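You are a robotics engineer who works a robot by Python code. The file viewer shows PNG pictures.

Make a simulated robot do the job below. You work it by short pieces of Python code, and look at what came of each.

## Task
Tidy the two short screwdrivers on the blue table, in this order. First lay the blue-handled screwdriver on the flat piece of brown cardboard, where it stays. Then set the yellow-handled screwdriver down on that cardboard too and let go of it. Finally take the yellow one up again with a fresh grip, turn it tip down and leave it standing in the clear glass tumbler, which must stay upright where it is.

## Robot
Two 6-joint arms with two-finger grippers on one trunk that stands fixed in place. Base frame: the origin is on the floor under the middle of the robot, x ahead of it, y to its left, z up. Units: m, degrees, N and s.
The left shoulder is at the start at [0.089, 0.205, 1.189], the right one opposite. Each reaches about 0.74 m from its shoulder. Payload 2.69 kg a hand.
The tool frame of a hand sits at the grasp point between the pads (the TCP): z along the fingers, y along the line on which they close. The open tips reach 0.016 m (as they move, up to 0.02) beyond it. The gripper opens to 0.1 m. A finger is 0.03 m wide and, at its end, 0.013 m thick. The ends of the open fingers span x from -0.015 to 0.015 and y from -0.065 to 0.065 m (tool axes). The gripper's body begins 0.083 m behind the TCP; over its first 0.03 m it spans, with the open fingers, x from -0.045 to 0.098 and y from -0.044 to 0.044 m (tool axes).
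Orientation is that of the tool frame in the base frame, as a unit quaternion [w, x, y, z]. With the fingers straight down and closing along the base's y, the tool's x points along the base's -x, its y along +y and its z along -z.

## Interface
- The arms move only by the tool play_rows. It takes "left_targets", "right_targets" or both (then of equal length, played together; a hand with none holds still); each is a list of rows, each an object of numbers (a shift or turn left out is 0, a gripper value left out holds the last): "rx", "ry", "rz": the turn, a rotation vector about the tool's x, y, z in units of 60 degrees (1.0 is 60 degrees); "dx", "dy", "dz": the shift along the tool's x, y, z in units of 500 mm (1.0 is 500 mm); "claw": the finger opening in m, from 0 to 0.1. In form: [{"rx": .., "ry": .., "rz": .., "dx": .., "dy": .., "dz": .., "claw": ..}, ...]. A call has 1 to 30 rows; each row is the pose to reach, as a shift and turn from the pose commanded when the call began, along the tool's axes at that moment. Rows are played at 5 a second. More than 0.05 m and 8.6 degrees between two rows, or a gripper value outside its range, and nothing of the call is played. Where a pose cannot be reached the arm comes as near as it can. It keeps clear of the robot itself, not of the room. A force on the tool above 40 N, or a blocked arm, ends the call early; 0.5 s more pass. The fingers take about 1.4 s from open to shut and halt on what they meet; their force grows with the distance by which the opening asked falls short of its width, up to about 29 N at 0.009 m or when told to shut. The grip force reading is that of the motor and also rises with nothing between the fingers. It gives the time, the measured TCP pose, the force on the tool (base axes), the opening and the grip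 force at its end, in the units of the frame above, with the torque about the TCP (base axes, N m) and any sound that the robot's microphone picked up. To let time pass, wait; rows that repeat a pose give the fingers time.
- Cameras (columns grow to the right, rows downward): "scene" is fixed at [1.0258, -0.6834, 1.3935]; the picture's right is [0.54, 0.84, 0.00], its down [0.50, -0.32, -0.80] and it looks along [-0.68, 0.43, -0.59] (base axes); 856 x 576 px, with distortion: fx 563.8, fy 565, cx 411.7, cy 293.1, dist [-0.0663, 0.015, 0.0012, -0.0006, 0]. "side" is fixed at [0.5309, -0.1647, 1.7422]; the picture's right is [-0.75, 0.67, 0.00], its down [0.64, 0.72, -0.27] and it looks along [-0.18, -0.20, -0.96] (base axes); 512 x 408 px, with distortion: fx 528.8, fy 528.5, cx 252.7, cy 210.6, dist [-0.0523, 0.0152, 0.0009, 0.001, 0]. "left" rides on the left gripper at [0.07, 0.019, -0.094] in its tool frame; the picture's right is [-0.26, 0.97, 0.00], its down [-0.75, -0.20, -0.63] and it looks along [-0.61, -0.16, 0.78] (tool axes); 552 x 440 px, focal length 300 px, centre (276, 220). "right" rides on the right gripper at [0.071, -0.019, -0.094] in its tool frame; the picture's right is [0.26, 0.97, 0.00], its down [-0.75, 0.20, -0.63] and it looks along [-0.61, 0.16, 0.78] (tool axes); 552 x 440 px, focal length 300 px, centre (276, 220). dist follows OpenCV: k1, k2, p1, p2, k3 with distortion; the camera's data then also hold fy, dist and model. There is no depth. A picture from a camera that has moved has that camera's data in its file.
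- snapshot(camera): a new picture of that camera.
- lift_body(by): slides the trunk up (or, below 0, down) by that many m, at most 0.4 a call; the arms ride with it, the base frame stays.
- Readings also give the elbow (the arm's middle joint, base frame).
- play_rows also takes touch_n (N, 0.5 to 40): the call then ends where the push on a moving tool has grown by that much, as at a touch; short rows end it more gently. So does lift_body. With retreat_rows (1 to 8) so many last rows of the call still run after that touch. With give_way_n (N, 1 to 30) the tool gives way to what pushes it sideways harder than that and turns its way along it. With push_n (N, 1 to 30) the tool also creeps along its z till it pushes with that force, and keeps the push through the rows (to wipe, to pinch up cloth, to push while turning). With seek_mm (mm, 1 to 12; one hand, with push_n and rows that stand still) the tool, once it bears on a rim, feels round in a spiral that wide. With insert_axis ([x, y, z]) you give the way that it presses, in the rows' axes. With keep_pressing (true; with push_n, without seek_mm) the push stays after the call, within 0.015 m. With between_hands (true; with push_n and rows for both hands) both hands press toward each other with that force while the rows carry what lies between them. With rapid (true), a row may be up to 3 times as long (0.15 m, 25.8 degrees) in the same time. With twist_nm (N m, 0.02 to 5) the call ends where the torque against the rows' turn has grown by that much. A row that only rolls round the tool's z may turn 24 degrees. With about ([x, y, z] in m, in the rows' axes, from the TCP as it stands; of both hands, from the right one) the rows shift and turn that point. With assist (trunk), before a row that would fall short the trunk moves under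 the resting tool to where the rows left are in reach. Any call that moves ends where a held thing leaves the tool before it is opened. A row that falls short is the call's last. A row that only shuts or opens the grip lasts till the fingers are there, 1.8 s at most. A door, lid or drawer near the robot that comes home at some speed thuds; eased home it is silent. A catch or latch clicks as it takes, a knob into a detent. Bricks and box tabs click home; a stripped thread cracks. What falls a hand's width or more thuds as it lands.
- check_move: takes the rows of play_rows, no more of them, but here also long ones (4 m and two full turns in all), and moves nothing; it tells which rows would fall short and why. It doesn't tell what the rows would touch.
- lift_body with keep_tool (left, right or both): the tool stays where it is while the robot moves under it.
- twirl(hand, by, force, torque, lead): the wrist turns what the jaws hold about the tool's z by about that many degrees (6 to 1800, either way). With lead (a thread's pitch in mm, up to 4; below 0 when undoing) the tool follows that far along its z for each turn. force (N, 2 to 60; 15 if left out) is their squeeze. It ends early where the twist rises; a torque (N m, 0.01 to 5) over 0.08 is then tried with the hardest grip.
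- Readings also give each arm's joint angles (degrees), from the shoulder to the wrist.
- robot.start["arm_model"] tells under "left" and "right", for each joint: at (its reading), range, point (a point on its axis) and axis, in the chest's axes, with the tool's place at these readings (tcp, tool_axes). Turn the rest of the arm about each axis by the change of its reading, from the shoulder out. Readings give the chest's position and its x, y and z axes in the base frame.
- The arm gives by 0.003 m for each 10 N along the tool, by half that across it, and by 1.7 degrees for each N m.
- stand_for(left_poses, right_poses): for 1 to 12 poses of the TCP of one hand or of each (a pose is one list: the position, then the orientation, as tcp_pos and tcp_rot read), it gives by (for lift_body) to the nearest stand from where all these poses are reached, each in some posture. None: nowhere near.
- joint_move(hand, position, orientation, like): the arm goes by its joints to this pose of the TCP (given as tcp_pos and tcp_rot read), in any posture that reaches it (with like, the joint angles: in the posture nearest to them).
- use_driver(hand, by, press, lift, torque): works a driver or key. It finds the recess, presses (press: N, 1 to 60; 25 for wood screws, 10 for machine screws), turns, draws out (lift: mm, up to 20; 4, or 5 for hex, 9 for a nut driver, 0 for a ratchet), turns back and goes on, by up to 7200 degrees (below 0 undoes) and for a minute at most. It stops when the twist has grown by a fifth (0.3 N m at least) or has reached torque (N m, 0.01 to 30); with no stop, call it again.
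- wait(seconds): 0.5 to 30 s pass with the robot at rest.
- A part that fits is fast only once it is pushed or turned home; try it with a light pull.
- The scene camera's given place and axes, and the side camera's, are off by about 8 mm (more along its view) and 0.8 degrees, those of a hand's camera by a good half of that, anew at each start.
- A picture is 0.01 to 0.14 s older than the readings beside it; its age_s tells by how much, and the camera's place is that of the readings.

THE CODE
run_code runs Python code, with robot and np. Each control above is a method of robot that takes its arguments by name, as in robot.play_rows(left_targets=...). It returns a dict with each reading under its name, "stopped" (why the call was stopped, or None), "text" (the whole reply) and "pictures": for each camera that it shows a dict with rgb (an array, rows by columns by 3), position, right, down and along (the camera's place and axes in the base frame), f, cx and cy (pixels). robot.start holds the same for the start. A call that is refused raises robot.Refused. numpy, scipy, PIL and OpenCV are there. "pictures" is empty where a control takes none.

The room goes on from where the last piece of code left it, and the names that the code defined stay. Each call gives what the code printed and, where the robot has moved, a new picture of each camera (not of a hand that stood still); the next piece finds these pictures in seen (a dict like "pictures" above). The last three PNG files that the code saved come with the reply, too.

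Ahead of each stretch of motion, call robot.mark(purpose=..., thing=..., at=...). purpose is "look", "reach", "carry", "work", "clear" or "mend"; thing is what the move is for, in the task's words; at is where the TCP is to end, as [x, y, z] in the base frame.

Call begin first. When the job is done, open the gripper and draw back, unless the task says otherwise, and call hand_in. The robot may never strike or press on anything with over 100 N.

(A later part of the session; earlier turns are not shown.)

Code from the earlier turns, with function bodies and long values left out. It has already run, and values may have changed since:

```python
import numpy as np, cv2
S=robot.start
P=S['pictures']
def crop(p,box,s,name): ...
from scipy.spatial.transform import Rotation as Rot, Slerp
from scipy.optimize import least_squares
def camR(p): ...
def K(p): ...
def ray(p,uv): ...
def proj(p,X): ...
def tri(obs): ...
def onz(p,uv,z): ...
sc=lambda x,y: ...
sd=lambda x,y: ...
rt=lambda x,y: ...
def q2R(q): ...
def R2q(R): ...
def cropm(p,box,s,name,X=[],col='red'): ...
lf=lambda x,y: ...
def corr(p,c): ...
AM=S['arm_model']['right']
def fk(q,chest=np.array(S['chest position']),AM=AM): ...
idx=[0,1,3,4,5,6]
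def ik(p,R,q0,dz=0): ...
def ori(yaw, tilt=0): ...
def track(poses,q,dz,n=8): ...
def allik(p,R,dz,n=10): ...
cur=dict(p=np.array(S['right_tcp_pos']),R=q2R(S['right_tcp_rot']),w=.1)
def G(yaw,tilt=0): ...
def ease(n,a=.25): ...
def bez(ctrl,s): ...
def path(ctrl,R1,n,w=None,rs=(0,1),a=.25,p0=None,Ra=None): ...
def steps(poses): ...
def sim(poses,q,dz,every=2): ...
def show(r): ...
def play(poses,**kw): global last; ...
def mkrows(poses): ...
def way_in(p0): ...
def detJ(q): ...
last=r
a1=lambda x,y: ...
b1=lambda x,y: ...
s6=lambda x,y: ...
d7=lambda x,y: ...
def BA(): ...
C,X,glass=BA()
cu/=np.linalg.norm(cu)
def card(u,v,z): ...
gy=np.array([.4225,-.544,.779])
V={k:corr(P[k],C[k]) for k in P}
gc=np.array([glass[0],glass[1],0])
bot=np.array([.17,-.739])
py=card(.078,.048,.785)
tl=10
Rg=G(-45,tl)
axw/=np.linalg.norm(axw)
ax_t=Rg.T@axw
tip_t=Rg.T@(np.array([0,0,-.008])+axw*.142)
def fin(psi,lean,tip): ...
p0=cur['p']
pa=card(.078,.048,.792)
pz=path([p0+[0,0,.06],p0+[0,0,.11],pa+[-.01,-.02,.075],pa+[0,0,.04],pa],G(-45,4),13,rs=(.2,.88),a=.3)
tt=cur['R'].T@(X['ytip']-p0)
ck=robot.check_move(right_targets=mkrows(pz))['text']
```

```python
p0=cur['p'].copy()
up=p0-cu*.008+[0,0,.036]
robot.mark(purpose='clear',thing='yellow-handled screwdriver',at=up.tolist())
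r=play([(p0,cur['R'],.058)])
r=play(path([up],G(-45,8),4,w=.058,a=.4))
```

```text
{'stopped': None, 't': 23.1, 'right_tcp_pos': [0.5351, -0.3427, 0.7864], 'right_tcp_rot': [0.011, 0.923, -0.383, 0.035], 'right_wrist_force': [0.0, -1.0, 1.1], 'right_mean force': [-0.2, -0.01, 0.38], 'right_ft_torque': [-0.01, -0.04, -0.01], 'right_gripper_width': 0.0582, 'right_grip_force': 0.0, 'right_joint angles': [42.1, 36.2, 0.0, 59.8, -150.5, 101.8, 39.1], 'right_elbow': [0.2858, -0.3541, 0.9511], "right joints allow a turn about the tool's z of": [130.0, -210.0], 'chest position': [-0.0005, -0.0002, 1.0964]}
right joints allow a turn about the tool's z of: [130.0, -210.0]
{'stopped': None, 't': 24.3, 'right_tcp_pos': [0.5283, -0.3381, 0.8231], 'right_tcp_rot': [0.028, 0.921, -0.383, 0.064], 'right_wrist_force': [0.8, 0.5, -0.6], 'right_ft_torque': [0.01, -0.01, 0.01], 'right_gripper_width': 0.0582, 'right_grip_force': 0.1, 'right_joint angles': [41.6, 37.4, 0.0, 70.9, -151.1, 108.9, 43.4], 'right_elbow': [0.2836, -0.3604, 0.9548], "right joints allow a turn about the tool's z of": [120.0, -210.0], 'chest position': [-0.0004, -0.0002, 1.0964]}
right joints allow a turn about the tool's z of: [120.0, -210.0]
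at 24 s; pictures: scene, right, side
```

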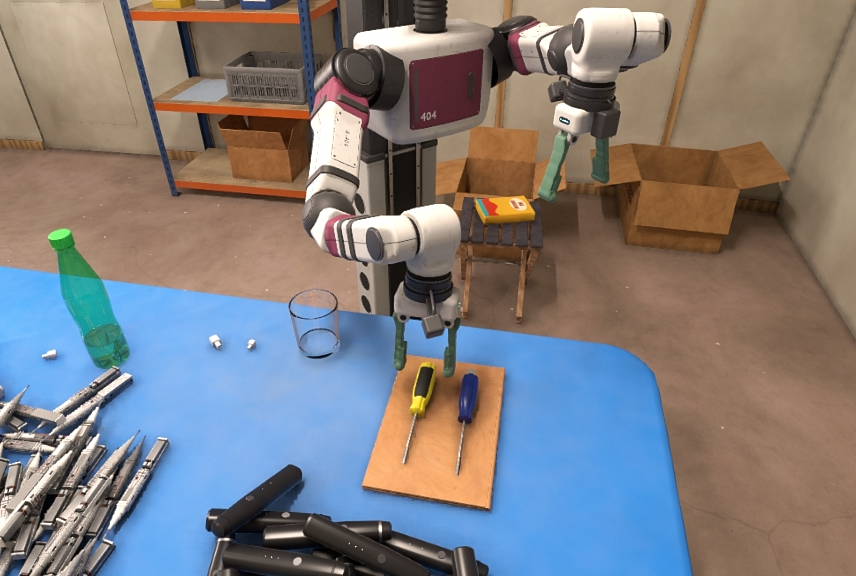

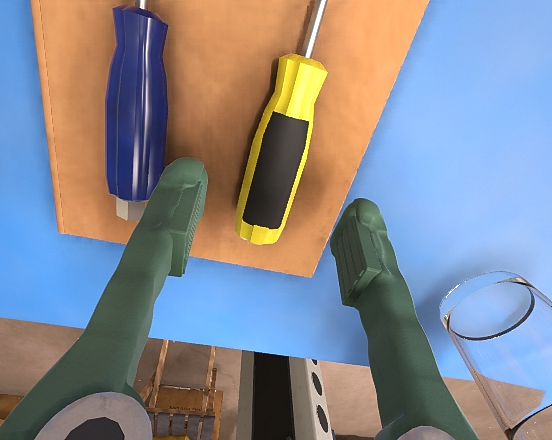

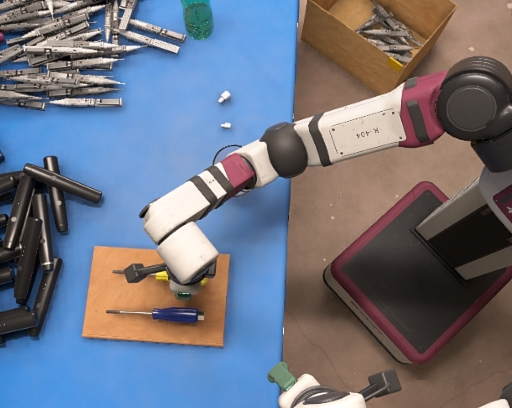

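```python
P3=dict(seen);V3={k:corr(P3[k],C[k]) for k in P3}
print('tip',tri([(V3['scene'],(403.3,462.5)),(V3['side'],(111.5,271))]),onz(V3['scene'],(403.3,462.5),.763))
print('neck',tri([(V3['scene'],(416,413.5)),(V3['right'],(307,57))]))
print('mid',onz(V3['right'],(275,175),.778),onz(V3['right'],(257,240),.78))
def ax6(q):
    R=np.eye(3)
    for i in(0,1,3,4):
        a=np.array(AM['axis'][i]);R=R@Rot.from_rotvec(a/np.linalg.norm(a)*np.radians(q[i]-AM['at'][i])).as_matrix()
    return R@np.array(AM['axis'][5])
qn=last['right_joint angles'];print('ax6',ax6(qn));sg=np.sign(-ax6(qn)[1])
g2=card(.071,.049,.7862);Rg=G(-45,8)
tipw=onz(V3['scene'],(403.3,462.5),.763)
axw=np.array([cu[0],cu[1],-.1]);axw/=np.linalg.norm(axw)
ax_t=Rg.T@axw;tip_t=Rg.T@(tipw-g2);print(ax_t,tip_t)
def carry(psi,l0,p0,R0_):
    pe,Re=fin(psi,l0,gc+[0,0,.868])
    return path([p0+[0,0,.09],pe+[.09,.0,-.01],pe],Re,20,rs=(.06,1),a=.2,p0=p0,Ra=R0_)
def simc(pz,q):
    for i,(p,R,w) in enumerate(pz):
        q,e,J=ik(p,R,q,-.0684);h=J[5]+sg*ax6(q)*.09
        arm=[J[3]*(1-s)+J[5]*s for s in np.linspace(0,1,6)]+[J[3]*(1-s)+h*s for s in np.linspace(0,1,6)]
        db=min(np.linalg.norm(a-np.r_[bot,min(a[2],1.0)]) for a in arm)
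        dg=min(np.hypot(max(0,np.linalg.norm(a[:2]-gc[:2])-.04),a[2]-.845) for a in arm)
        print(i,p.round(3),'tip',(p+R@tip_t).round(3),q[idx].round().astype(int),round(e,1),round(detJ(q),2),'h',h.round(2),round(db,3),round(dg,3))
    return q
pz=carry(78,3,g2,Rg);qe=simc(pz,qn)
```

```text
tip (array([ 0.6296, -0.4412,  0.768 ]), [array([-0.3, -0.1]), array([-0. ,  0.2])]) [ 0.6268 -0.439   0.763 ]
neck (array([ 0.5696, -0.3791,  0.7692]), [array([0.7, 0.1]), array([2.1, 0.6])])
mid [ 0.5317 -0.3388  0.778 ] [ 0.5031 -0.3101  0.78  ]
ax6 [ 0.0346  0.9945 -0.0991]
[0.9715 0.0004 0.237 ] [0.1353 0.0025 0.0424]
0 [ 0.53  -0.338  0.789] tip [ 0.627 -0.439  0.766] [  39   35   68 -153  103   42] 0.0 -2.41 h [ 0.5  -0.41  1.  ] 0.399 0.111
1 [ 0.529 -0.339  0.796] tip [ 0.626 -0.439  0.773] [  40   36   69 -152  105   42] 0.0 -2.4 h [ 0.5  -0.41  1.01] 0.398 0.113
2 [ 0.528 -0.34   0.809] tip [ 0.624 -0.441  0.784] [  40   37   69 -150  106   43] 0.0 -2.38 h [ 0.5  -0.41  1.02] 0.394 0.117
3 [ 0.524 -0.343  0.826] tip [ 0.615 -0.446  0.79 ] [  42   40   66 -144  108   45] 0.0 -2.35 h [ 0.51 -0.43  1.03] 0.385 0.126
4 [ 0.518 -0.348  0.845] tip [ 0.602 -0.452  0.797] [  44   43   63 -137  109   48] 0.0 -2.3 h [ 0.5  -0.46  1.04] 0.374 0.138
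5 [ 0.51  -0.354  0.863] tip [ 0.587 -0.458  0.803] [  44   47   60 -130  111   50] 0.0 -2.24 h [ 0.5  -0.48  1.05] 0.363 0.149
6 [ 0.502 -0.361  0.88 ] tip [ 0.571 -0.462  0.809] [  45   50   57 -123  112   52] 0.0 -2.16 h [ 0.49 -0.5   1.05] 0.349 0.16
7 [ 0.492 -0.368  0.897] tip [ 0.554 -0.466  0.814] [  45   53   54 -116  113   54] 0.0 -2.07 h [ 0.48 -0.52  1.06] 0.335 0.17
8 [ 0.481 -0.376  0.912] tip [ 0.535 -0.468  0.819] [  45   56   51 -110  115   56] 0.0 -1.97 h [ 0.47 -0.55  1.06] 0.321 0.179
9 [ 0.47  -0.384  0.927] tip [ 0.516 -0.469  0.825] [  43   58   50 -102  115   59] 2.6 -1.87 h [ 0.45 -0.57  1.05] 0.302 0.186
10 [ 0.457 -0.391  0.942] tip [ 0.496 -0.469  0.83 ] [ 40  61  49 -94 115  62] 5.4 -1.77 h [ 0.43 -0.58  1.05] 0.283 0.19
11 [ 0.444 -0.399  0.955] tip [ 0.476 -0.468  0.836] [ 37  64  49 -86 115  65] 7.0 -1.66 h [ 0.42 -0.6   1.05] 0.264 0.195
12 [ 0.43  -0.406  0.968] tip [ 0.455 -0.465  0.841] [ 34  67  48 -77 115  69] 7.4 -1.54 h [ 0.4  -0.61  1.04] 0.244 0.201
13 [ 0.414 -0.413  0.98 ] tip [ 0.433 -0.461  0.847] [ 30  69  48 -69 115  72] 6.3 -1.43 h [ 0.38 -0.63  1.03] 0.224 0.206
14 [ 0.398 -0.419  0.99 ] tip [ 0.41  -0.456  0.854] [ 26  71  48 -61 115  75] 3.8 -1.33 h [ 0.36 -0.64  1.02] 0.206 0.21
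15 [ 0.38  -0.424  0.999] tip [ 0.387 -0.448  0.859] [ 21  73  49 -52 115  77] 0.0 -1.23 h [ 0.34 -0.64  1.01] 0.185 0.215
16 [ 0.364 -0.428  1.005] tip [ 0.366 -0.44   0.864] [ 13  75  53 -42 111  79] 0.0 -1.13 h [ 0.32 -0.65  1.  ] 0.166 0.221
17 [ 0.351 -0.429  1.008] tip [ 0.351 -0.433  0.866] [  6  77  56 -35 108  80] 0.0 -1.04 h [ 0.3  -0.65  0.99] 0.153 0.226
18 [ 0.344 -0.429  1.009] tip [ 0.342 -0.429  0.868] [  1  79  59 -30 106  79] 0.0 -0.98 h [ 0.28 -0.64  0.99] 0.147 0.227
19 [ 0.341 -0.429  1.01 ] tip [ 0.339 -0.427  0.868] [  0  79  60 -28 105  79] 0.0 -0.96 h [ 0.28 -0.64  0.98] 0.145 0.227
at 24 s; pictures: none, as the robot has not moved
```

```python
def carry(psi,l0,p0,t0=8,n=18):
    pe,Re=fin(psi,l0,gc+[0,0,.868])
    rel=np.degrees(np.arctan2(ax_t[2],ax_t[0]))
    pz=path([p0+[0,0,.07],pe+[.09,-.03,-.02],pe],Re,n,a=.22,p0=p0,Ra=Re)
    out=[]
    for (p,_,_),s in zip(pz,ease(n,.22)):
        u=np.clip((s-.05)/.95,0,1)
        out.append((p,G(-45+(psi-180+45)*(1-(1-u)**1.3),t0+(rel+l0-90-t0)*u**1.45),None))
    return out
pz=carry(77,3,g2);qe=simc(pz,qn)
g2=np.array([.5305,-.3382,.7862])
robot.mark(purpose='reach',thing='yellow-handled screwdriver',at=g2.tolist())
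r=play(path([g2],Rg,4,w=.058,a=.4))
if not r['stopped'] and abs(r['right_wrist_force'][2])<4:
    r=play([(g2,Rg,0.0)])
```

```text
0 [ 0.53  -0.338  0.789] tip [ 0.627 -0.439  0.766] [  39   35   68 -153  103   42] 0.0 -2.41 h [ 0.5  -0.41  1.  ] 0.399 0.111
1 [ 0.529 -0.339  0.798] tip [ 0.626 -0.44   0.775] [  40   36   69 -152  105   42] 0.0 -2.4 h [ 0.5  -0.41  1.01] 0.397 0.113
2 [ 0.526 -0.342  0.812] tip [ 0.619 -0.447  0.787] [  41   38   70 -151  107   45] 0.0 -2.38 h [ 0.5  -0.41  1.02] 0.393 0.117
3 [ 0.52  -0.349  0.83 ] tip [ 0.603 -0.46   0.8  ] [  42   40   69 -148  110   49] 0.0 -2.36 h [ 0.5  -0.42  1.04] 0.386 0.126
4 [ 0.512 -0.358  0.85 ] tip [ 0.582 -0.475  0.811] [  44   43   67 -143  114   54] 0.0 -2.32 h [ 0.5  -0.44  1.06] 0.377 0.138
5 [ 0.502 -0.368  0.869] tip [ 0.56  -0.487  0.82 ] [  45   47   64 -137  115   58] 3.2 -2.26 h [ 0.5  -0.47  1.07] 0.363 0.15
6 [ 0.491 -0.377  0.887] tip [ 0.537 -0.497  0.826] [  45   51   61 -129  115   62] 9.4 -2.17 h [ 0.49 -0.5   1.07] 0.346 0.162
7 [ 0.479 -0.387  0.904] tip [ 0.512 -0.505  0.831] [  43   55   59 -120  115   66] 13.6 -2.06 h [ 0.47 -0.52  1.08] 0.325 0.173
8 [ 0.466 -0.397  0.92 ] tip [ 0.488 -0.509  0.835] [  41   59   58 -111  115   70] 15.7 -1.94 h [ 0.45 -0.55  1.08] 0.305 0.185
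9 [ 0.452 -0.407  0.936] tip [ 0.463 -0.509  0.839] [  39   63   56 -101  115   74] 15.7 -1.8 h [ 0.43 -0.58  1.08] 0.283 0.198
10 [ 0.437 -0.416  0.952] tip [ 0.44  -0.506  0.843] [ 36  67  54 -92 115  77] 14.0 -1.65 h [ 0.41 -0.6   1.07] 0.261 0.208
11 [ 0.421 -0.423  0.966] tip [ 0.417 -0.499  0.847] [ 33  70  52 -81 115  79] 10.8 -1.49 h [ 0.39 -0.62  1.06] 0.237 0.217
12 [ 0.403 -0.429  0.98 ] tip [ 0.396 -0.488  0.851] [ 29  72  50 -71 115  81] 6.3 -1.34 h [ 0.36 -0.64  1.05] 0.212 0.225
13 [ 0.384 -0.433  0.992] tip [ 0.376 -0.473  0.857] [ 23  74  48 -59 115  82] 0.3 -1.21 h [ 0.34 -0.65  1.03] 0.186 0.228
14 [ 0.366 -0.434  1.002] tip [ 0.359 -0.456  0.862] [ 13  77  53 -45 111  82] 0.0 -1.09 h [ 0.31 -0.65  1.01] 0.162 0.232
15 [ 0.352 -0.432  1.007] tip [ 0.348 -0.441  0.865] [  5  79  57 -35 107  81] 0.0 -0.99 h [ 0.29 -0.65  1.  ] 0.149 0.233
16 [ 0.344 -0.43   1.009] tip [ 0.341 -0.431  0.867] [ -1  80  60 -29 104  79] 0.0 -0.94 h [ 0.28 -0.64  0.99] 0.145 0.23
17 [ 0.341 -0.429  1.01 ] tip [ 0.339 -0.427  0.868] [ -2  80  61 -27 104  79] 0.0 -0.93 h [ 0.27 -0.64  0.98] 0.143 0.229
{'stopped': None, 't': 25.5, 'right_tcp_pos': [0.5287, -0.3395, 0.7849], 'right_tcp_rot': [0.028, 0.921, -0.383, 0.063], 'right_wrist_force': [-0.2, 0.1, 0.0], 'right_ft_torque': [0.01, 0.01, -0.03], 'right_gripper_width': 0.0582, 'right_grip_force': 0.1, 'right_joint angles': [39.3, 35.1, 0.0, 67.1, -153.3, 103.0, 41.8], 'right_elbow': [0.2775, -0.3497, 0.9414], "right joints allow a turn about the tool's z of": [130.0, -210.0], 'chest position': [-0.0005, -0.0002, 1.0964]}
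right joints allow a turn about the tool's z of: [130.0, -210.0]
{'stopped': None, 't': 27.1, 'right_tcp_pos': [0.5306, -0.3386, 0.7849], 'right_tcp_rot': [0.027, 0.922, -0.382, 0.062], 'right_wrist_force': [0.1, 0.2, -0.9], 'right_mean force': [-0.06, 0.07, -0.01], 'right_ft_torque': [0.03, 0.0, 0.0], 'right_gripper_width': 0.0298, 'right_grip_force': 29.2, 'right_joint angles': [39.5, 35.2, 0.0, 66.7, -153.2, 102.8, 41.7], 'right_elbow': [0.2779, -0.3544, 0.9417], "right joints allow a turn about the tool's z of": [130.0, -210.0], 'chest position': [-0.0004, -0.0002, 1.0964]}
right joints allow a turn about the tool's z of: [130.0, -210.0]
at 27 s; pictures: scene, right, side
```

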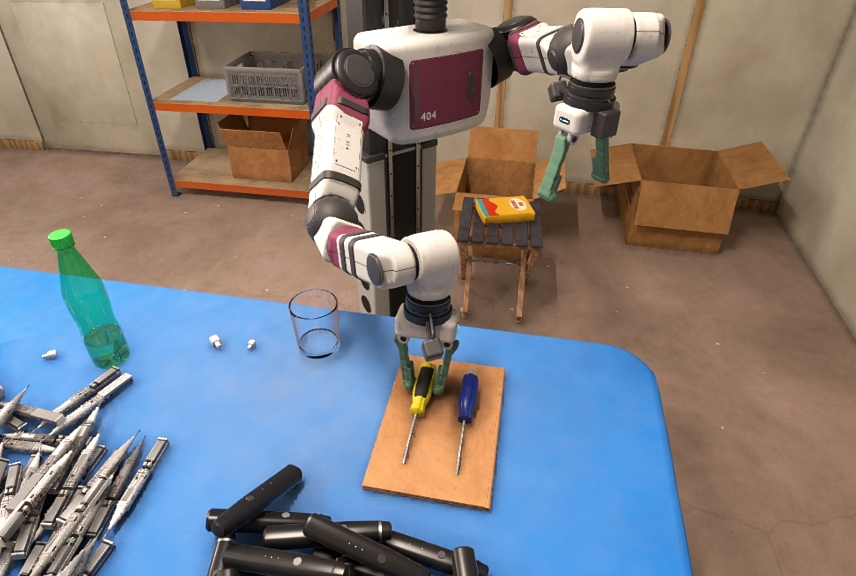

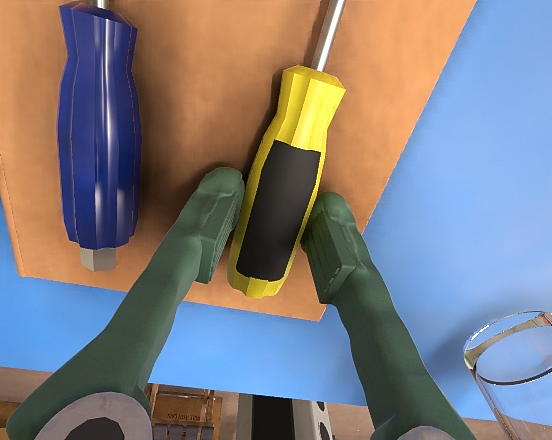

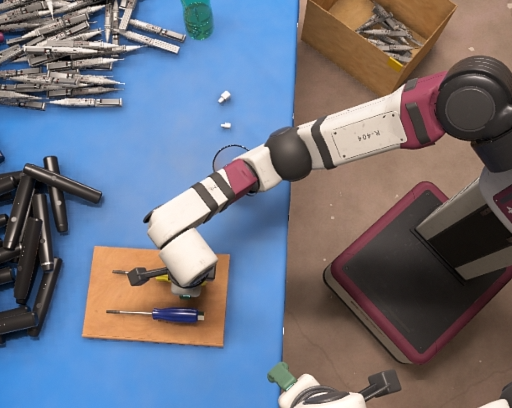

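```python
ch=np.array(S['chest position'])+[0,0,-.0684]
cur['p']=np.array([.5303,-.3387,.7852])
tip_t=Rg.T@(np.array([.6275,-.4395,.764])-cur['p']);print(tip_t)
qa=ik(cur['p'],Rg,last['right_joint angles'],-.0684)[0]
pe,Re=fin(76,3,gc+[0,0,.868]);qe=ik(pe,Re,qe,-.0684)[0]
q1=ik(cur['p']+[-.012,-.01,.085],G(-45,6),qa,-.0684)[0];q1[5]=min(q1[5],113)
p2,R2=fin(84,3,gc+[.05,-.02,.885]);R2=Slerp([0,1],Rot.from_matrix([Rg,Re]))(.68).as_matrix()
q2=ik(gc+[.07,-.04,.895]-R2@tip_t,R2,qe,-.0684)[0];q2[5]=min(q2[5],112)
print(qa,q1,q2,qe)
n=19
pz=[]
for s in ease(n,.22):
    p,R,_=fk(bez([qa,q1,q2,qe],s),ch);pz.append((p,Rot.from_matrix(R).as_matrix(),None))
simc(pz,qa);print(steps(pz))
print(robot.check_move(right_targets=mkrows(pz))['text'])
```

```text
[0.1357 0.0025 0.0405]
[  39.1296   35.23      0.       67.1446 -153.0432  102.6169   41.8161] [  44.5938   42.6554    0.       72.3952 -144.6071  113.       43.9437] [ 27.4141  76.4737   0.      58.0075 -62.1463 112.      77.0812] [ -4.4139  81.0176   0.      63.0442 -24.9002 101.1546  78.2573]
0 [ 0.53  -0.339  0.787] tip [ 0.628 -0.44   0.766] [  39   35   67 -153  103   42] 0.0 -2.41 h [ 0.5  -0.41  1.  ] 0.399 0.111
1 [ 0.53  -0.34   0.793] tip [ 0.627 -0.441  0.771] [  40   36   68 -152  104   42] 0.0 -2.4 h [ 0.5  -0.41  1.  ] 0.397 0.113
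2 [ 0.529 -0.342  0.802] tip [ 0.625 -0.444  0.779] [  40   37   68 -150  105   43] 0.0 -2.39 h [ 0.5  -0.42  1.01] 0.393 0.116
3 [ 0.524 -0.346  0.813] tip [ 0.618 -0.448  0.786] [  40   39   68 -146  106   44] 0.0 -2.36 h [ 0.5  -0.43  1.02] 0.385 0.119
4 [ 0.514 -0.351  0.825] tip [ 0.604 -0.454  0.79 ] [  40   42   68 -140  107   46] 0.0 -2.32 h [ 0.49 -0.44  1.03] 0.372 0.125
5 [ 0.501 -0.356  0.837] tip [ 0.586 -0.46   0.791] [  39   46   68 -133  108   49] 0.0 -2.25 h [ 0.49 -0.46  1.03] 0.357 0.132
6 [ 0.486 -0.361  0.849] tip [ 0.564 -0.464  0.791] [  37   49   67 -125  109   52] 0.0 -2.17 h [ 0.47 -0.49  1.03] 0.339 0.14
7 [ 0.468 -0.367  0.862] tip [ 0.538 -0.467  0.792] [  35   53   67 -115  110   55] 0.0 -2.07 h [ 0.46 -0.51  1.03] 0.319 0.15
8 [ 0.45  -0.372  0.878] tip [ 0.511 -0.468  0.794] [  33   57   66 -105  110   59] 0.0 -1.95 h [ 0.44 -0.53  1.03] 0.298 0.159
9 [ 0.431 -0.378  0.896] tip [ 0.483 -0.467  0.799] [ 30  61  65 -94 110  62] 0.0 -1.81 h [ 0.42 -0.56  1.03] 0.275 0.171
10 [ 0.413 -0.383  0.916] tip [ 0.455 -0.463  0.806] [ 26  65  64 -83 109  66] 0.0 -1.65 h [ 0.4  -0.58  1.03] 0.253 0.182
11 [ 0.396 -0.39   0.937] tip [ 0.429 -0.458  0.817] [ 22  69  63 -72 109  69] 0.0 -1.49 h [ 0.38 -0.6   1.02] 0.231 0.195
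12 [ 0.382 -0.396  0.958] tip [ 0.406 -0.451  0.83 ] [ 18  72  62 -62 108  72] 0.0 -1.33 h [ 0.36 -0.61  1.02] 0.21 0.206
13 [ 0.369 -0.404  0.978] tip [ 0.385 -0.445  0.843] [ 13  75  62 -51 106  74] 0.0 -1.18 h [ 0.34 -0.62  1.01] 0.192 0.216
14 [ 0.358 -0.412  0.994] tip [ 0.367 -0.438  0.856] [  7  78  62 -41 105  76] 0.0 -1.05 h [ 0.31 -0.63  1.01] 0.172 0.224
15 [ 0.351 -0.419  1.004] tip [ 0.354 -0.433  0.863] [  2  80  62 -34 103  78] 0.0 -0.96 h [ 0.29 -0.64  1.  ] 0.158 0.227
16 [ 0.346 -0.424  1.008] tip [ 0.346 -0.43   0.867] [ -1  80  63 -29 102  78] 0.0 -0.92 h [ 0.28 -0.64  0.99] 0.15 0.228
17 [ 0.343 -0.427  1.009] tip [ 0.341 -0.428  0.868] [ -4  81  63 -26 101  78] 0.0 -0.9 h [ 0.27 -0.64  0.99] 0.144 0.229
18 [ 0.342 -0.428  1.01 ] tip [ 0.339 -0.427  0.868] [ -4  81  63 -25 101  78] 0.0 -0.89 h [ 0.27 -0.64  0.98] 0.142 0.229
(np.float64(0.02770006704307875), np.float64(8.44373855102987))
every row is in reach
at 27 s; pictures: scene, side
```

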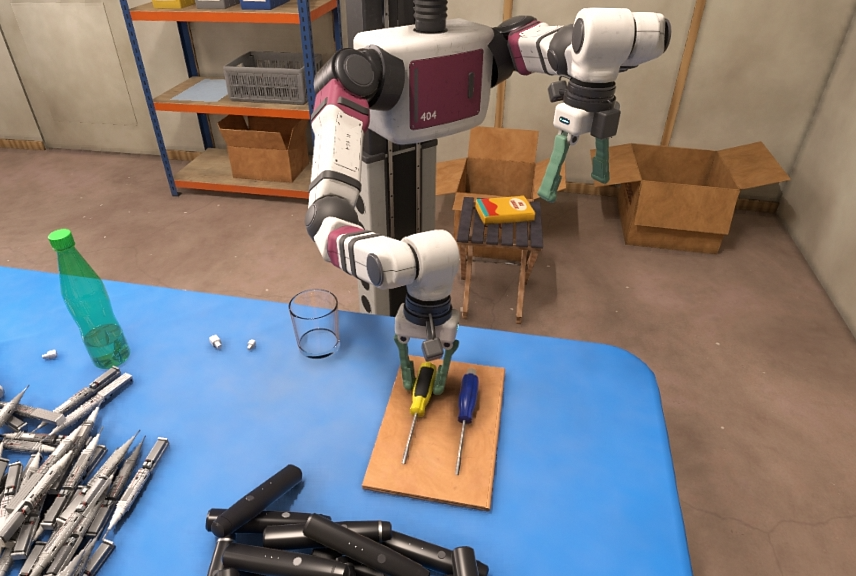

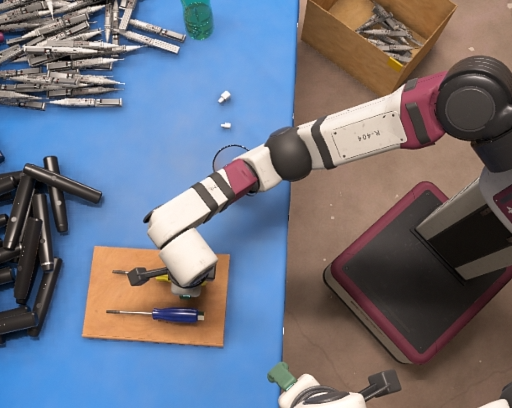

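```python
pe,Re=fin(77,3,gc+[0,0,.872]);qe=ik(pe,Re,qe,-.0684)[0]
ss=np.linspace(0,1,26)[1:]
def gd(a): return np.hypot(max(0,np.linalg.norm(a[:2]-gc[:2])-.04),max(0,a[2]-.845))
def res(x):
    a=np.zeros(7);b=np.zeros(7);a[idx]=x[:6];b[idx]=x[6:]
    r=list((x-np.r_[q1[idx],q2[idx]])*.05)
    for s in ss:
        q=bez([qa,a,b,qe],s);p,R,J=fk(q,ch);t=p+R@tip_t
        need=min(.045,.027+(1-s)*.08)
        r+=[max(0,need-gd(t))*500,max(0,q[5]-112.)*2,max(0,min(.81,.764+s*.25)-t[2])*300,max(0,detJ(q)+.7)*10]
    return np.array(r)
o=least_squares(res,np.r_[q1[idx],q2[idx]],max_nfev=30);a=np.zeros(7);b=np.zeros(7);a[idx]=o.x[:6];b[idx]=o.x[6:]
print(o.cost,a,b)
pz=[]
for s in ease(21,.22):
    p,R,_=fk(bez([qa,a,b,qe],s),ch);pz.append((p,Rot.from_matrix(R).as_matrix(),None))
simc(pz,qa);print(steps(pz))
print(robot.check_move(right_targets=mkrows(pz))['text'])
```

```text
0.15260290971313925 [  46.6208   43.8556    0.       72.7316 -144.0176  112.4458   43.6399] [ 35.7261  81.5805   0.      58.3193 -58.6191 109.6852  75.4953]
0 [ 0.531 -0.339  0.787] tip [ 0.628 -0.44   0.766] [  39   35   67 -153  103   42] 0.0 -2.41 h [ 0.5  -0.41  1.  ] 0.4 0.111
1 [ 0.532 -0.34   0.794] tip [ 0.629 -0.441  0.772] [  40   36   68 -152  103   42] 0.0 -2.4 h [ 0.51 -0.41  1.  ] 0.398 0.113
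2 [ 0.532 -0.342  0.804] tip [ 0.629 -0.443  0.782] [  40   37   68 -151  104   42] 0.0 -2.39 h [ 0.5  -0.41  1.01] 0.394 0.116
3 [ 0.531 -0.345  0.817] tip [ 0.627 -0.447  0.793] [  41   39   68 -148  105   43] 0.0 -2.37 h [ 0.5  -0.42  1.03] 0.388 0.12
4 [ 0.527 -0.35   0.833] tip [ 0.621 -0.453  0.805] [  41   42   68 -143  106   45] 0.0 -2.33 h [ 0.5  -0.44  1.04] 0.378 0.127
5 [ 0.52  -0.355  0.849] tip [ 0.61  -0.458  0.814] [  41   45   68 -137  107   47] 0.0 -2.27 h [ 0.49 -0.45  1.05] 0.365 0.135
6 [ 0.51  -0.36   0.864] tip [ 0.596 -0.464  0.821] [  41   48   68 -129  108   49] 0.0 -2.2 h [ 0.49 -0.47  1.06] 0.35 0.144
7 [ 0.497 -0.366  0.88 ] tip [ 0.579 -0.468  0.826] [  40   52   67 -121  109   52] 0.0 -2.11 h [ 0.47 -0.49  1.06] 0.334 0.154
8 [ 0.483 -0.37   0.897] tip [ 0.559 -0.47   0.832] [  38   56   67 -113  109   55] 0.0 -2.01 h [ 0.46 -0.52  1.07] 0.316 0.166
9 [ 0.467 -0.375  0.915] tip [ 0.537 -0.471  0.837] [  37   60   66 -103  109   58] 0.0 -1.88 h [ 0.45 -0.54  1.07] 0.298 0.179
10 [ 0.45  -0.38   0.933] tip [ 0.513 -0.47   0.844] [ 34  63  65 -93 109  61] 0.0 -1.74 h [ 0.43 -0.56  1.07] 0.28 0.191
11 [ 0.434 -0.384  0.952] tip [ 0.489 -0.466  0.851] [ 31  67  64 -84 109  64] 0.0 -1.59 h [ 0.41 -0.57  1.07] 0.261 0.203
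12 [ 0.417 -0.389  0.971] tip [ 0.465 -0.462  0.859] [ 28  70  63 -74 108  68] 0.0 -1.44 h [ 0.39 -0.59  1.06] 0.244 0.215
13 [ 0.402 -0.394  0.989] tip [ 0.442 -0.456  0.867] [ 24  74  62 -64 108  70] 0.0 -1.29 h [ 0.38 -0.61  1.06] 0.227 0.224
14 [ 0.388 -0.4    1.004] tip [ 0.42  -0.449  0.875] [ 19  76  62 -55 107  73] 0.0 -1.16 h [ 0.36 -0.62  1.05] 0.209 0.232
15 [ 0.375 -0.407  1.015] tip [ 0.398 -0.443  0.88 ] [ 14  78  61 -46 106  75] 0.0 -1.05 h [ 0.34 -0.63  1.04] 0.193 0.236
16 [ 0.363 -0.414  1.02 ] tip [ 0.377 -0.437  0.881] [  9  80  61 -38 105  77] 0.0 -0.97 h [ 0.32 -0.63  1.03] 0.175 0.237
17 [ 0.354 -0.42   1.02 ] tip [ 0.361 -0.432  0.879] [  4  80  62 -32 104  78] 0.0 -0.93 h [ 0.3  -0.64  1.01] 0.161 0.234
18 [ 0.347 -0.424  1.018] tip [ 0.349 -0.429  0.876] [  0  81  62 -29 103  79] 0.0 -0.91 h [ 0.29 -0.64  1.  ] 0.152 0.232
19 [ 0.343 -0.427  1.015] tip [ 0.342 -0.428  0.873] [ -2  81  62 -27 103  79] 0.0 -0.9 h [ 0.28 -0.64  0.99] 0.147 0.23
20 [ 0.342 -0.428  1.014] tip [ 0.339 -0.427  0.872] [ -3  81  62 -26 103  79] 0.0 -0.9 h [ 0.28 -0.64  0.99] 0.145 0.23
(np.float64(0.02571657691058016), np.float64(7.6352482822116725))
every row is in reach
at 27 s; pictures: scene, side
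```

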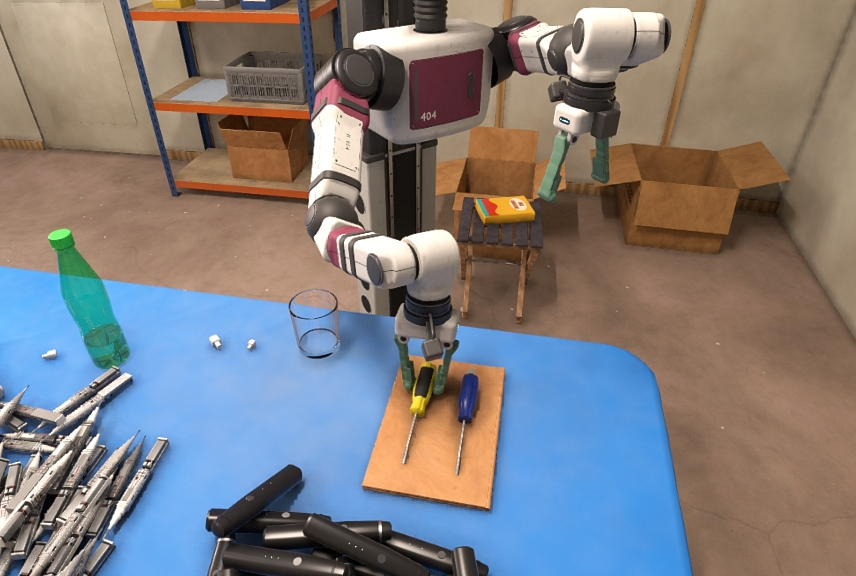

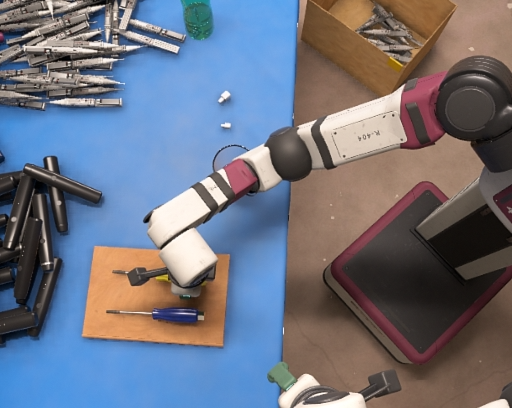

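```python
robot.mark(purpose='carry',thing='yellow-handled screwdriver',at=fin(77,18,gc+[0,0,.764])[0].tolist())
r=play(pz)
P4=None
```

```text
{'stopped': None, 't': 31.7, 'right_tcp_pos': [0.3396, -0.4275, 1.0144], 'right_tcp_rot': [0.468, -0.499, 0.628, 0.37], 'right_wrist_force': [-0.6, -0.3, -0.8], 'right_ft_torque': [0.01, -0.02, -0.03], 'right_gripper_width': 0.0298, 'right_grip_force': 28.9, 'right_joint angles': [-3.3, 81.3, 0.0, 62.6, -25.1, 102.3, 78.9], 'right_elbow': [0.0878, -0.4996, 1.0528], "right joints allow a turn about the tool's z of": [90.0, -250.0], 'chest position': [-0.0003, -0.0004, 1.0964]}
right joints allow a turn about the tool's z of: [90.0, -250.0]
at 32 s; pictures: scene, right, side
```

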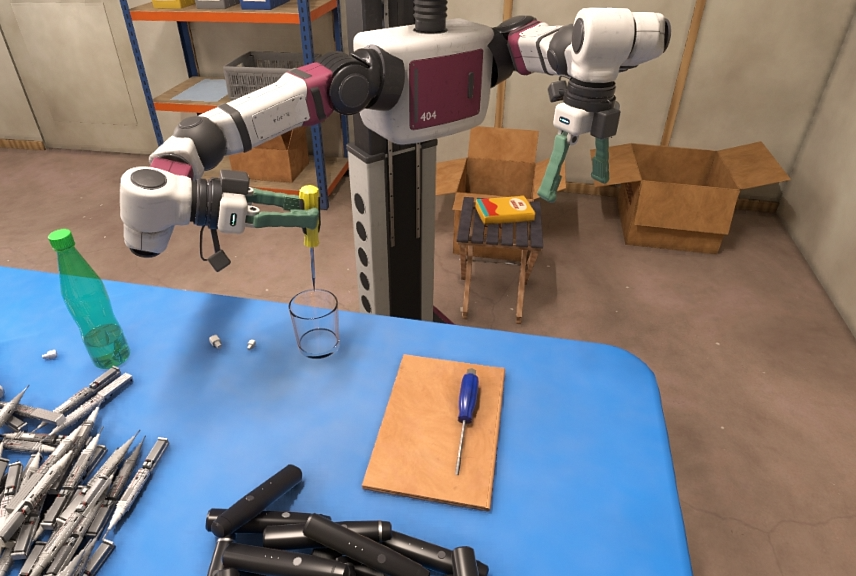

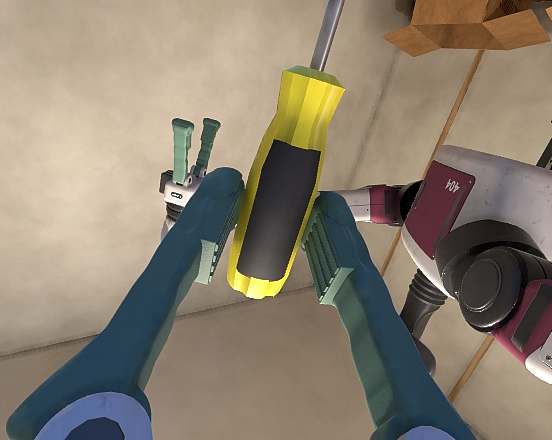

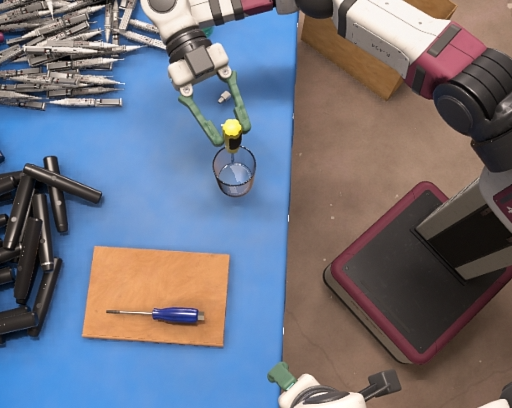

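```python
P4=dict(seen);V4={k:corr(P4[k],C[k]) for k in P4}
Rm=q2R(last['right_tcp_rot']);tm=np.array(last['right_tcp_pos'])
tw=tm+Rm@tip_t;aw=Rm@ax_t
mk=[tw,tw-aw*.083,tw-aw*.18,tm+Rm@np.array([.071,-.019,-.094]),np.array(glass[:3])]
print(tw,aw)
cropm(V4['scene'],(190,170,360,370),6,'a.png',mk)
cropm(V4['side'],(190,100,280,205),10,'b.png',mk)
hd=np.array([np.cos(np.radians(77)),np.sin(np.radians(77)),0])
for lean,off in((3,0),(15,.0),(18,.005),(21,.01),(28,.025)):
    p,R=fin(77,lean,gc-hd*off+[0,0,.764])
    col=p+R@tip_t-(R@ax_t)*.083
    print(lean,p,'collar out',(col-gc)@hd+.0125*np.cos(np.radians(lean)),'body clear',min(gd(p+R@np.array([x,y,-.083])) for x in np.linspace(0,.098,8) for y in(-.03,0)),'finger',gd(p+R@np.array([.015,.015,.02])))
```

```text
[ 0.3374 -0.4273  0.8728] [-0.01   -0.0515 -0.9986]
3 [ 0.3418 -0.4275  0.9056] collar out 0.016826753254292684 body clear 0.06191006060467601 finger 0.04048559826425868
15 [ 0.3484 -0.3988  0.9025] collar out 0.033556052096908984 body clear 0.04951964559765554 finger 0.034746087125086075
18 [ 0.3489 -0.3967  0.9007] collar out 0.03253661522547883 body clear 0.0511744417400273 finger 0.032566995187590556
21 [ 0.3494 -0.3946  0.8986] collar out 0.03141429310085382 body clear 0.05277085388555834 finger 0.03010541027108739
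28 [ 0.3496 -0.3936  0.8922] collar out 0.02500298194607734 body clear 0.058427489397169276 finger 0.022806267400299108
at 32 s; pictures: a.png, b.png
```

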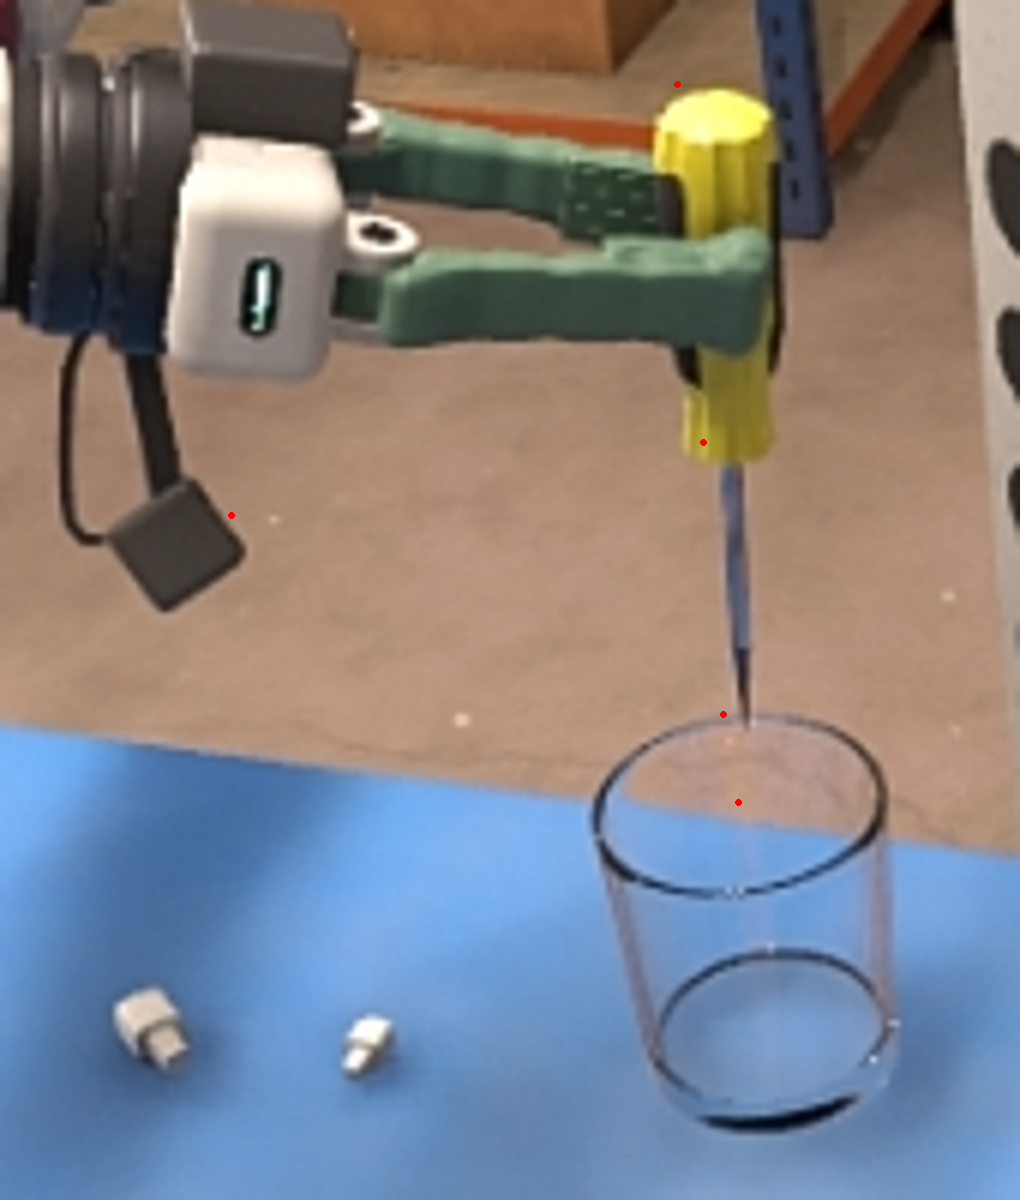

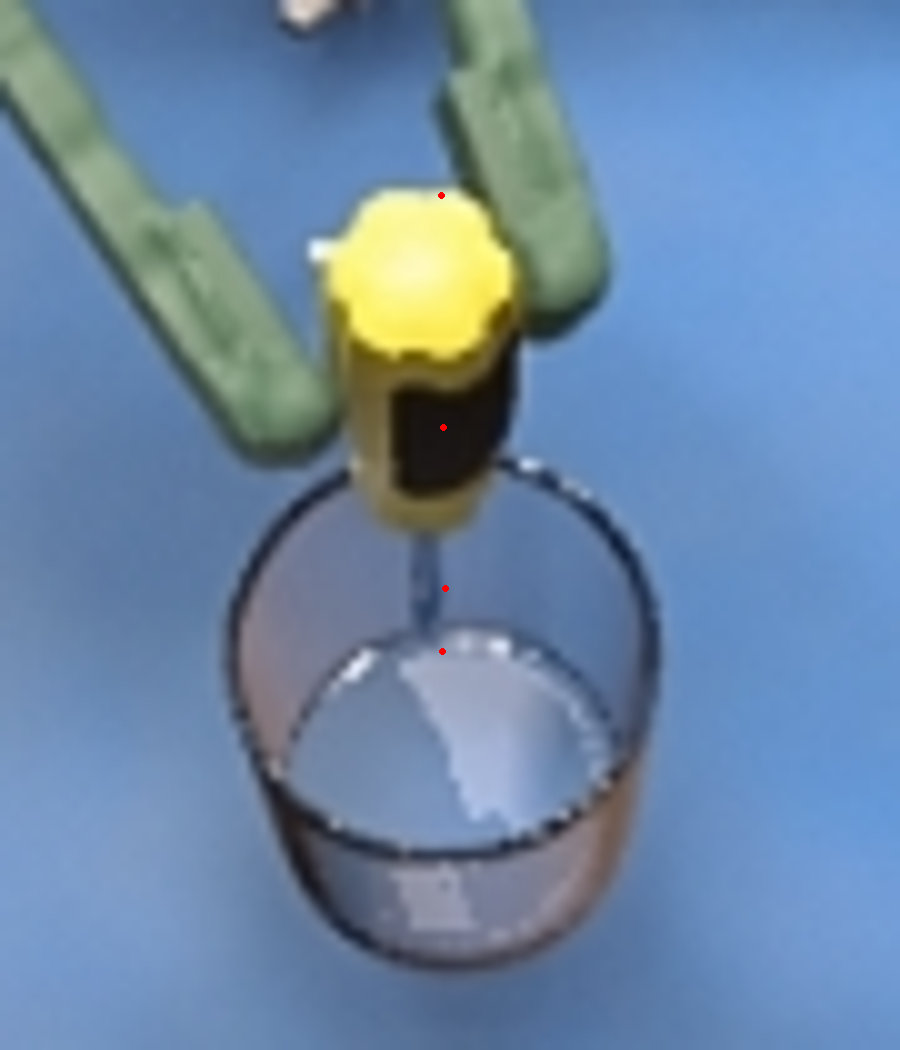

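```python
f6=lambda x,y:(190+x/6-.5,170+y/6-.5);f10=lambda x,y:(190+x/10-.5,100+y/10-.5)
T,e=tri([(V4['scene'],f6(747,727)),(V4['side'],f10(427,637))]);print('tip',T,e)
U,e=tri([(V4['scene'],f6(715,112)),(V4['side'],f10(418,268))]);print('top',U,e,np.linalg.norm(U-T),(T-U)/np.linalg.norm(U-T))
# settled tool pose from the hand camera's data
Rc0=q2R(S['right_tcp_rot']).T@camR(P['right']);pc0=q2R(S['right_tcp_rot']).T@(P['right']['position']-np.array(S['right_tcp_pos']))
Rs=camR(P4['right'])@Rc0.T;ps=P4['right']['position']-Rs@pc0
print('settled',ps,'cmd',cur['p'],np.degrees(Rot.from_matrix(Rs@cur['R'].T).as_rotvec()))
print('tool frame tip',Rs.T@(T-ps),'top',Rs.T@(U-ps))
```

```text
tip [ 0.345  -0.4235  0.8715] [array([0.3, 0.1]), array([-0. , -0.3])]
top [ 0.3479 -0.4133  1.0478] [array([-0.2, -0.1]), array([0. , 0.2])] 0.17659399301570922 [-0.0164 -0.0576 -0.9982]
settled [ 0.3413 -0.4261  1.0132] cmd [ 0.3418 -0.4275  1.0136] [-0.0532 -0.1718 -0.0176]
tool frame tip [ 0.1347 -0.0025  0.044 ] top [-0.0371 -0.0036  0.0034]
at 32 s; pictures: none, as the robot has not moved
```

```python
tip_t=Rs.T@(T-ps);ax_t=Rs.T@((T-U)/np.linalg.norm(U-T))
t0=cur['p']+cur['R']@tip_t;t1=gc-hd*.005+[0,0,.776]
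p1,R1=fin(77,18.5,t1)
sl=Slerp([0,1],Rot.from_matrix([cur['R'],R1]))
pz=[]
for s in ease(9,.35):
    R=sl(float(min(s,1))).as_matrix();pz.append((t0*(1-s)+t1*s-R@tip_t,R,None))
dn=[(p1-[0,0,d],R1,None) for d in np.arange(1,9)*.0023]
simc(pz+dn[-1:],last['right_joint angles'])
ck=robot.check_move(right_targets=mkrows(pz+dn))['text'];print(ck)
if 'short' not in ck:
    r=play(pz)
    if not r['stopped']:
        r=play(dn,touch_n=1.5)
print('tip',np.array(last['right_tcp_pos'])+q2R(last['right_tcp_rot'])@tip_t)
```

```text
0 [ 0.342 -0.427  1.011] tip [ 0.345 -0.425  0.869] [ -3  81  62 -26 103  79] 0.0 -0.91 h [ 0.27 -0.64  0.99] 0.145 0.229
1 [ 0.342 -0.424  1.003] tip [ 0.344 -0.426  0.862] [ -3  81  63 -27 101  78] 0.0 -0.91 h [ 0.27 -0.64  0.98] 0.146 0.227
2 [ 0.342 -0.42   0.99 ] tip [ 0.343 -0.427  0.849] [ -4  80  65 -29 100  78] 0.0 -0.93 h [ 0.27 -0.63  0.98] 0.148 0.222
3 [ 0.342 -0.415  0.973] tip [ 0.342 -0.428  0.832] [ -5  79  67 -32  97  77] 0.0 -0.95 h [ 0.27 -0.63  0.97] 0.151 0.214
4 [ 0.343 -0.411  0.956] tip [ 0.341 -0.429  0.816] [ -6  79  68 -35  95  77] 0.0 -0.99 h [ 0.27 -0.62  0.97] 0.155 0.206
5 [ 0.343 -0.406  0.939] tip [ 0.34  -0.43   0.799] [ -7  78  70 -39  93  77] 0.0 -1.02 h [ 0.27 -0.62  0.96] 0.159 0.197
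6 [ 0.343 -0.402  0.925] tip [ 0.339 -0.431  0.786] [ -7  77  71 -42  91  77] 0.0 -1.06 h [ 0.27 -0.61  0.95] 0.163 0.19
7 [ 0.343 -0.4    0.917] tip [ 0.338 -0.432  0.779] [ -7  76  72 -43  90  77] 0.0 -1.08 h [ 0.27 -0.61  0.95] 0.166 0.186
8 [ 0.343 -0.399  0.914] tip [ 0.338 -0.432  0.776] [ -7  76  72 -44  90  77] 0.0 -1.09 h [ 0.27 -0.61  0.95] 0.167 0.184
9 [ 0.343 -0.399  0.895] tip [ 0.338 -0.432  0.758] [ -6  73  70 -47  91  76] 0.0 -1.22 h [ 0.27 -0.61  0.93] 0.166 0.175
every row is in reach
{'stopped': None, 't': 33.9, 'right_tcp_pos': [0.3424, -0.3986, 0.9158], 'right_tcp_rot': [0.377, -0.545, 0.685, 0.304], 'right_wrist_force': [0.1, 0.8, 0.0], 'right_ft_torque': [0.0, -0.02, -0.01], 'right_gripper_width': 0.0298, 'right_grip_force': 28.5, 'right_joint angles': [-6.7, 75.9, 0.0, 72.0, -44.1, 90.3, 77.8], 'right_elbow': [0.0799, -0.4927, 1.0234], "right joints allow a turn about the tool's z of": [90.0, -250.0], 'chest position': [-0.0005, -0.0004, 1.0964]}
right joints allow a turn about the tool's z of: [90.0, -250.0]
{'stopped': "stopped in row 7 (right hand): the force on the tool changed by as much as was asked; the commanded pose now lies on the row's line, as far along as the tool got", 't': 35.9, 'right_tcp_pos': [0.3429, -0.3992, 0.9022], 'right_tcp_rot': [0.378, -0.544, 0.685, 0.303], 'right_wrist_force': [-0.2, 0.2, 0.0], 'right_ft_torque': [0.01, 0.03, 0.0], 'right_gripper_width': 0.0298, 'right_grip_force': 28.8, 'right_joint angles': [-5.9, 73.8, 0.0, 70.9, -46.3, 90.8, 77.3], 'right_elbow': [0.078, -0.4872, 1.0128], "right joints allow a turn about the tool's z of": [90.0, -250.0], 'chest position': [-0.0004, -0.0005, 1.0964]}
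right joints allow a turn about the tool's z of: [90.0, -250.0]
stopped in row 7 (right hand): the force on the tool changed by as much as was asked; the commanded pose now lies on the row's line, as far along as the tool got
cur<-measured
tip [ 0.3372 -0.4329  0.7646]
at 36 s; pictures: scene, right, side
```

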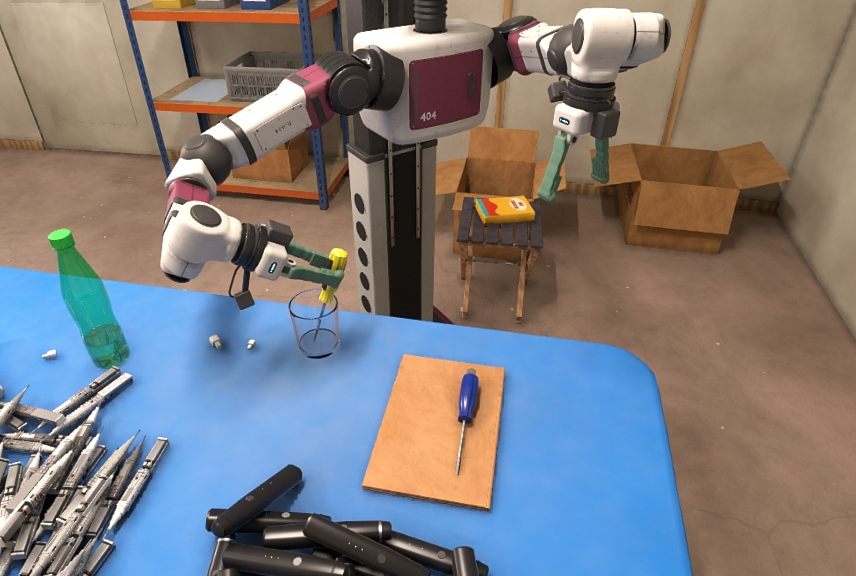

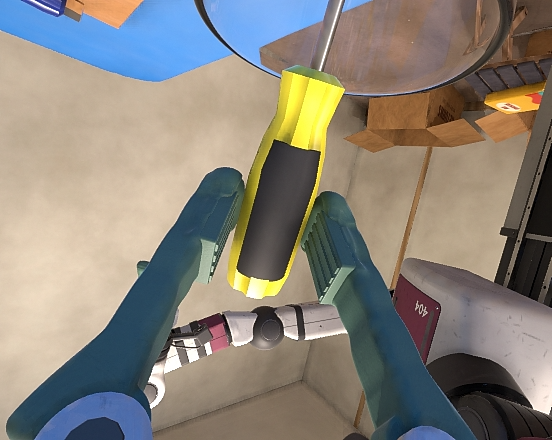

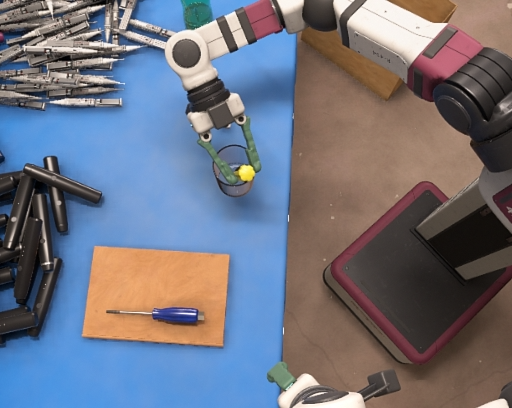

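```python
P5=dict(seen);V5={k:corr(P5[k],C[k]) for k in P5}
tw=cur['p']+cur['R']@tip_t;aw=cur['R']@ax_t
mk=[tw,gc+hd*.0385+[0,0,.8445],gc+[0,0,.7636]]
cropm(V5['scene'],(270,235,370,365),9,'a.png',mk)
cropm(V5['side'],(195,125,275,205),12,'b.png',mk)
cropm(V5['right'],(180,0,520,170),3,'c.png',mk[1:2])
```

```text
at 36 s; pictures: a.png, b.png, c.png
```

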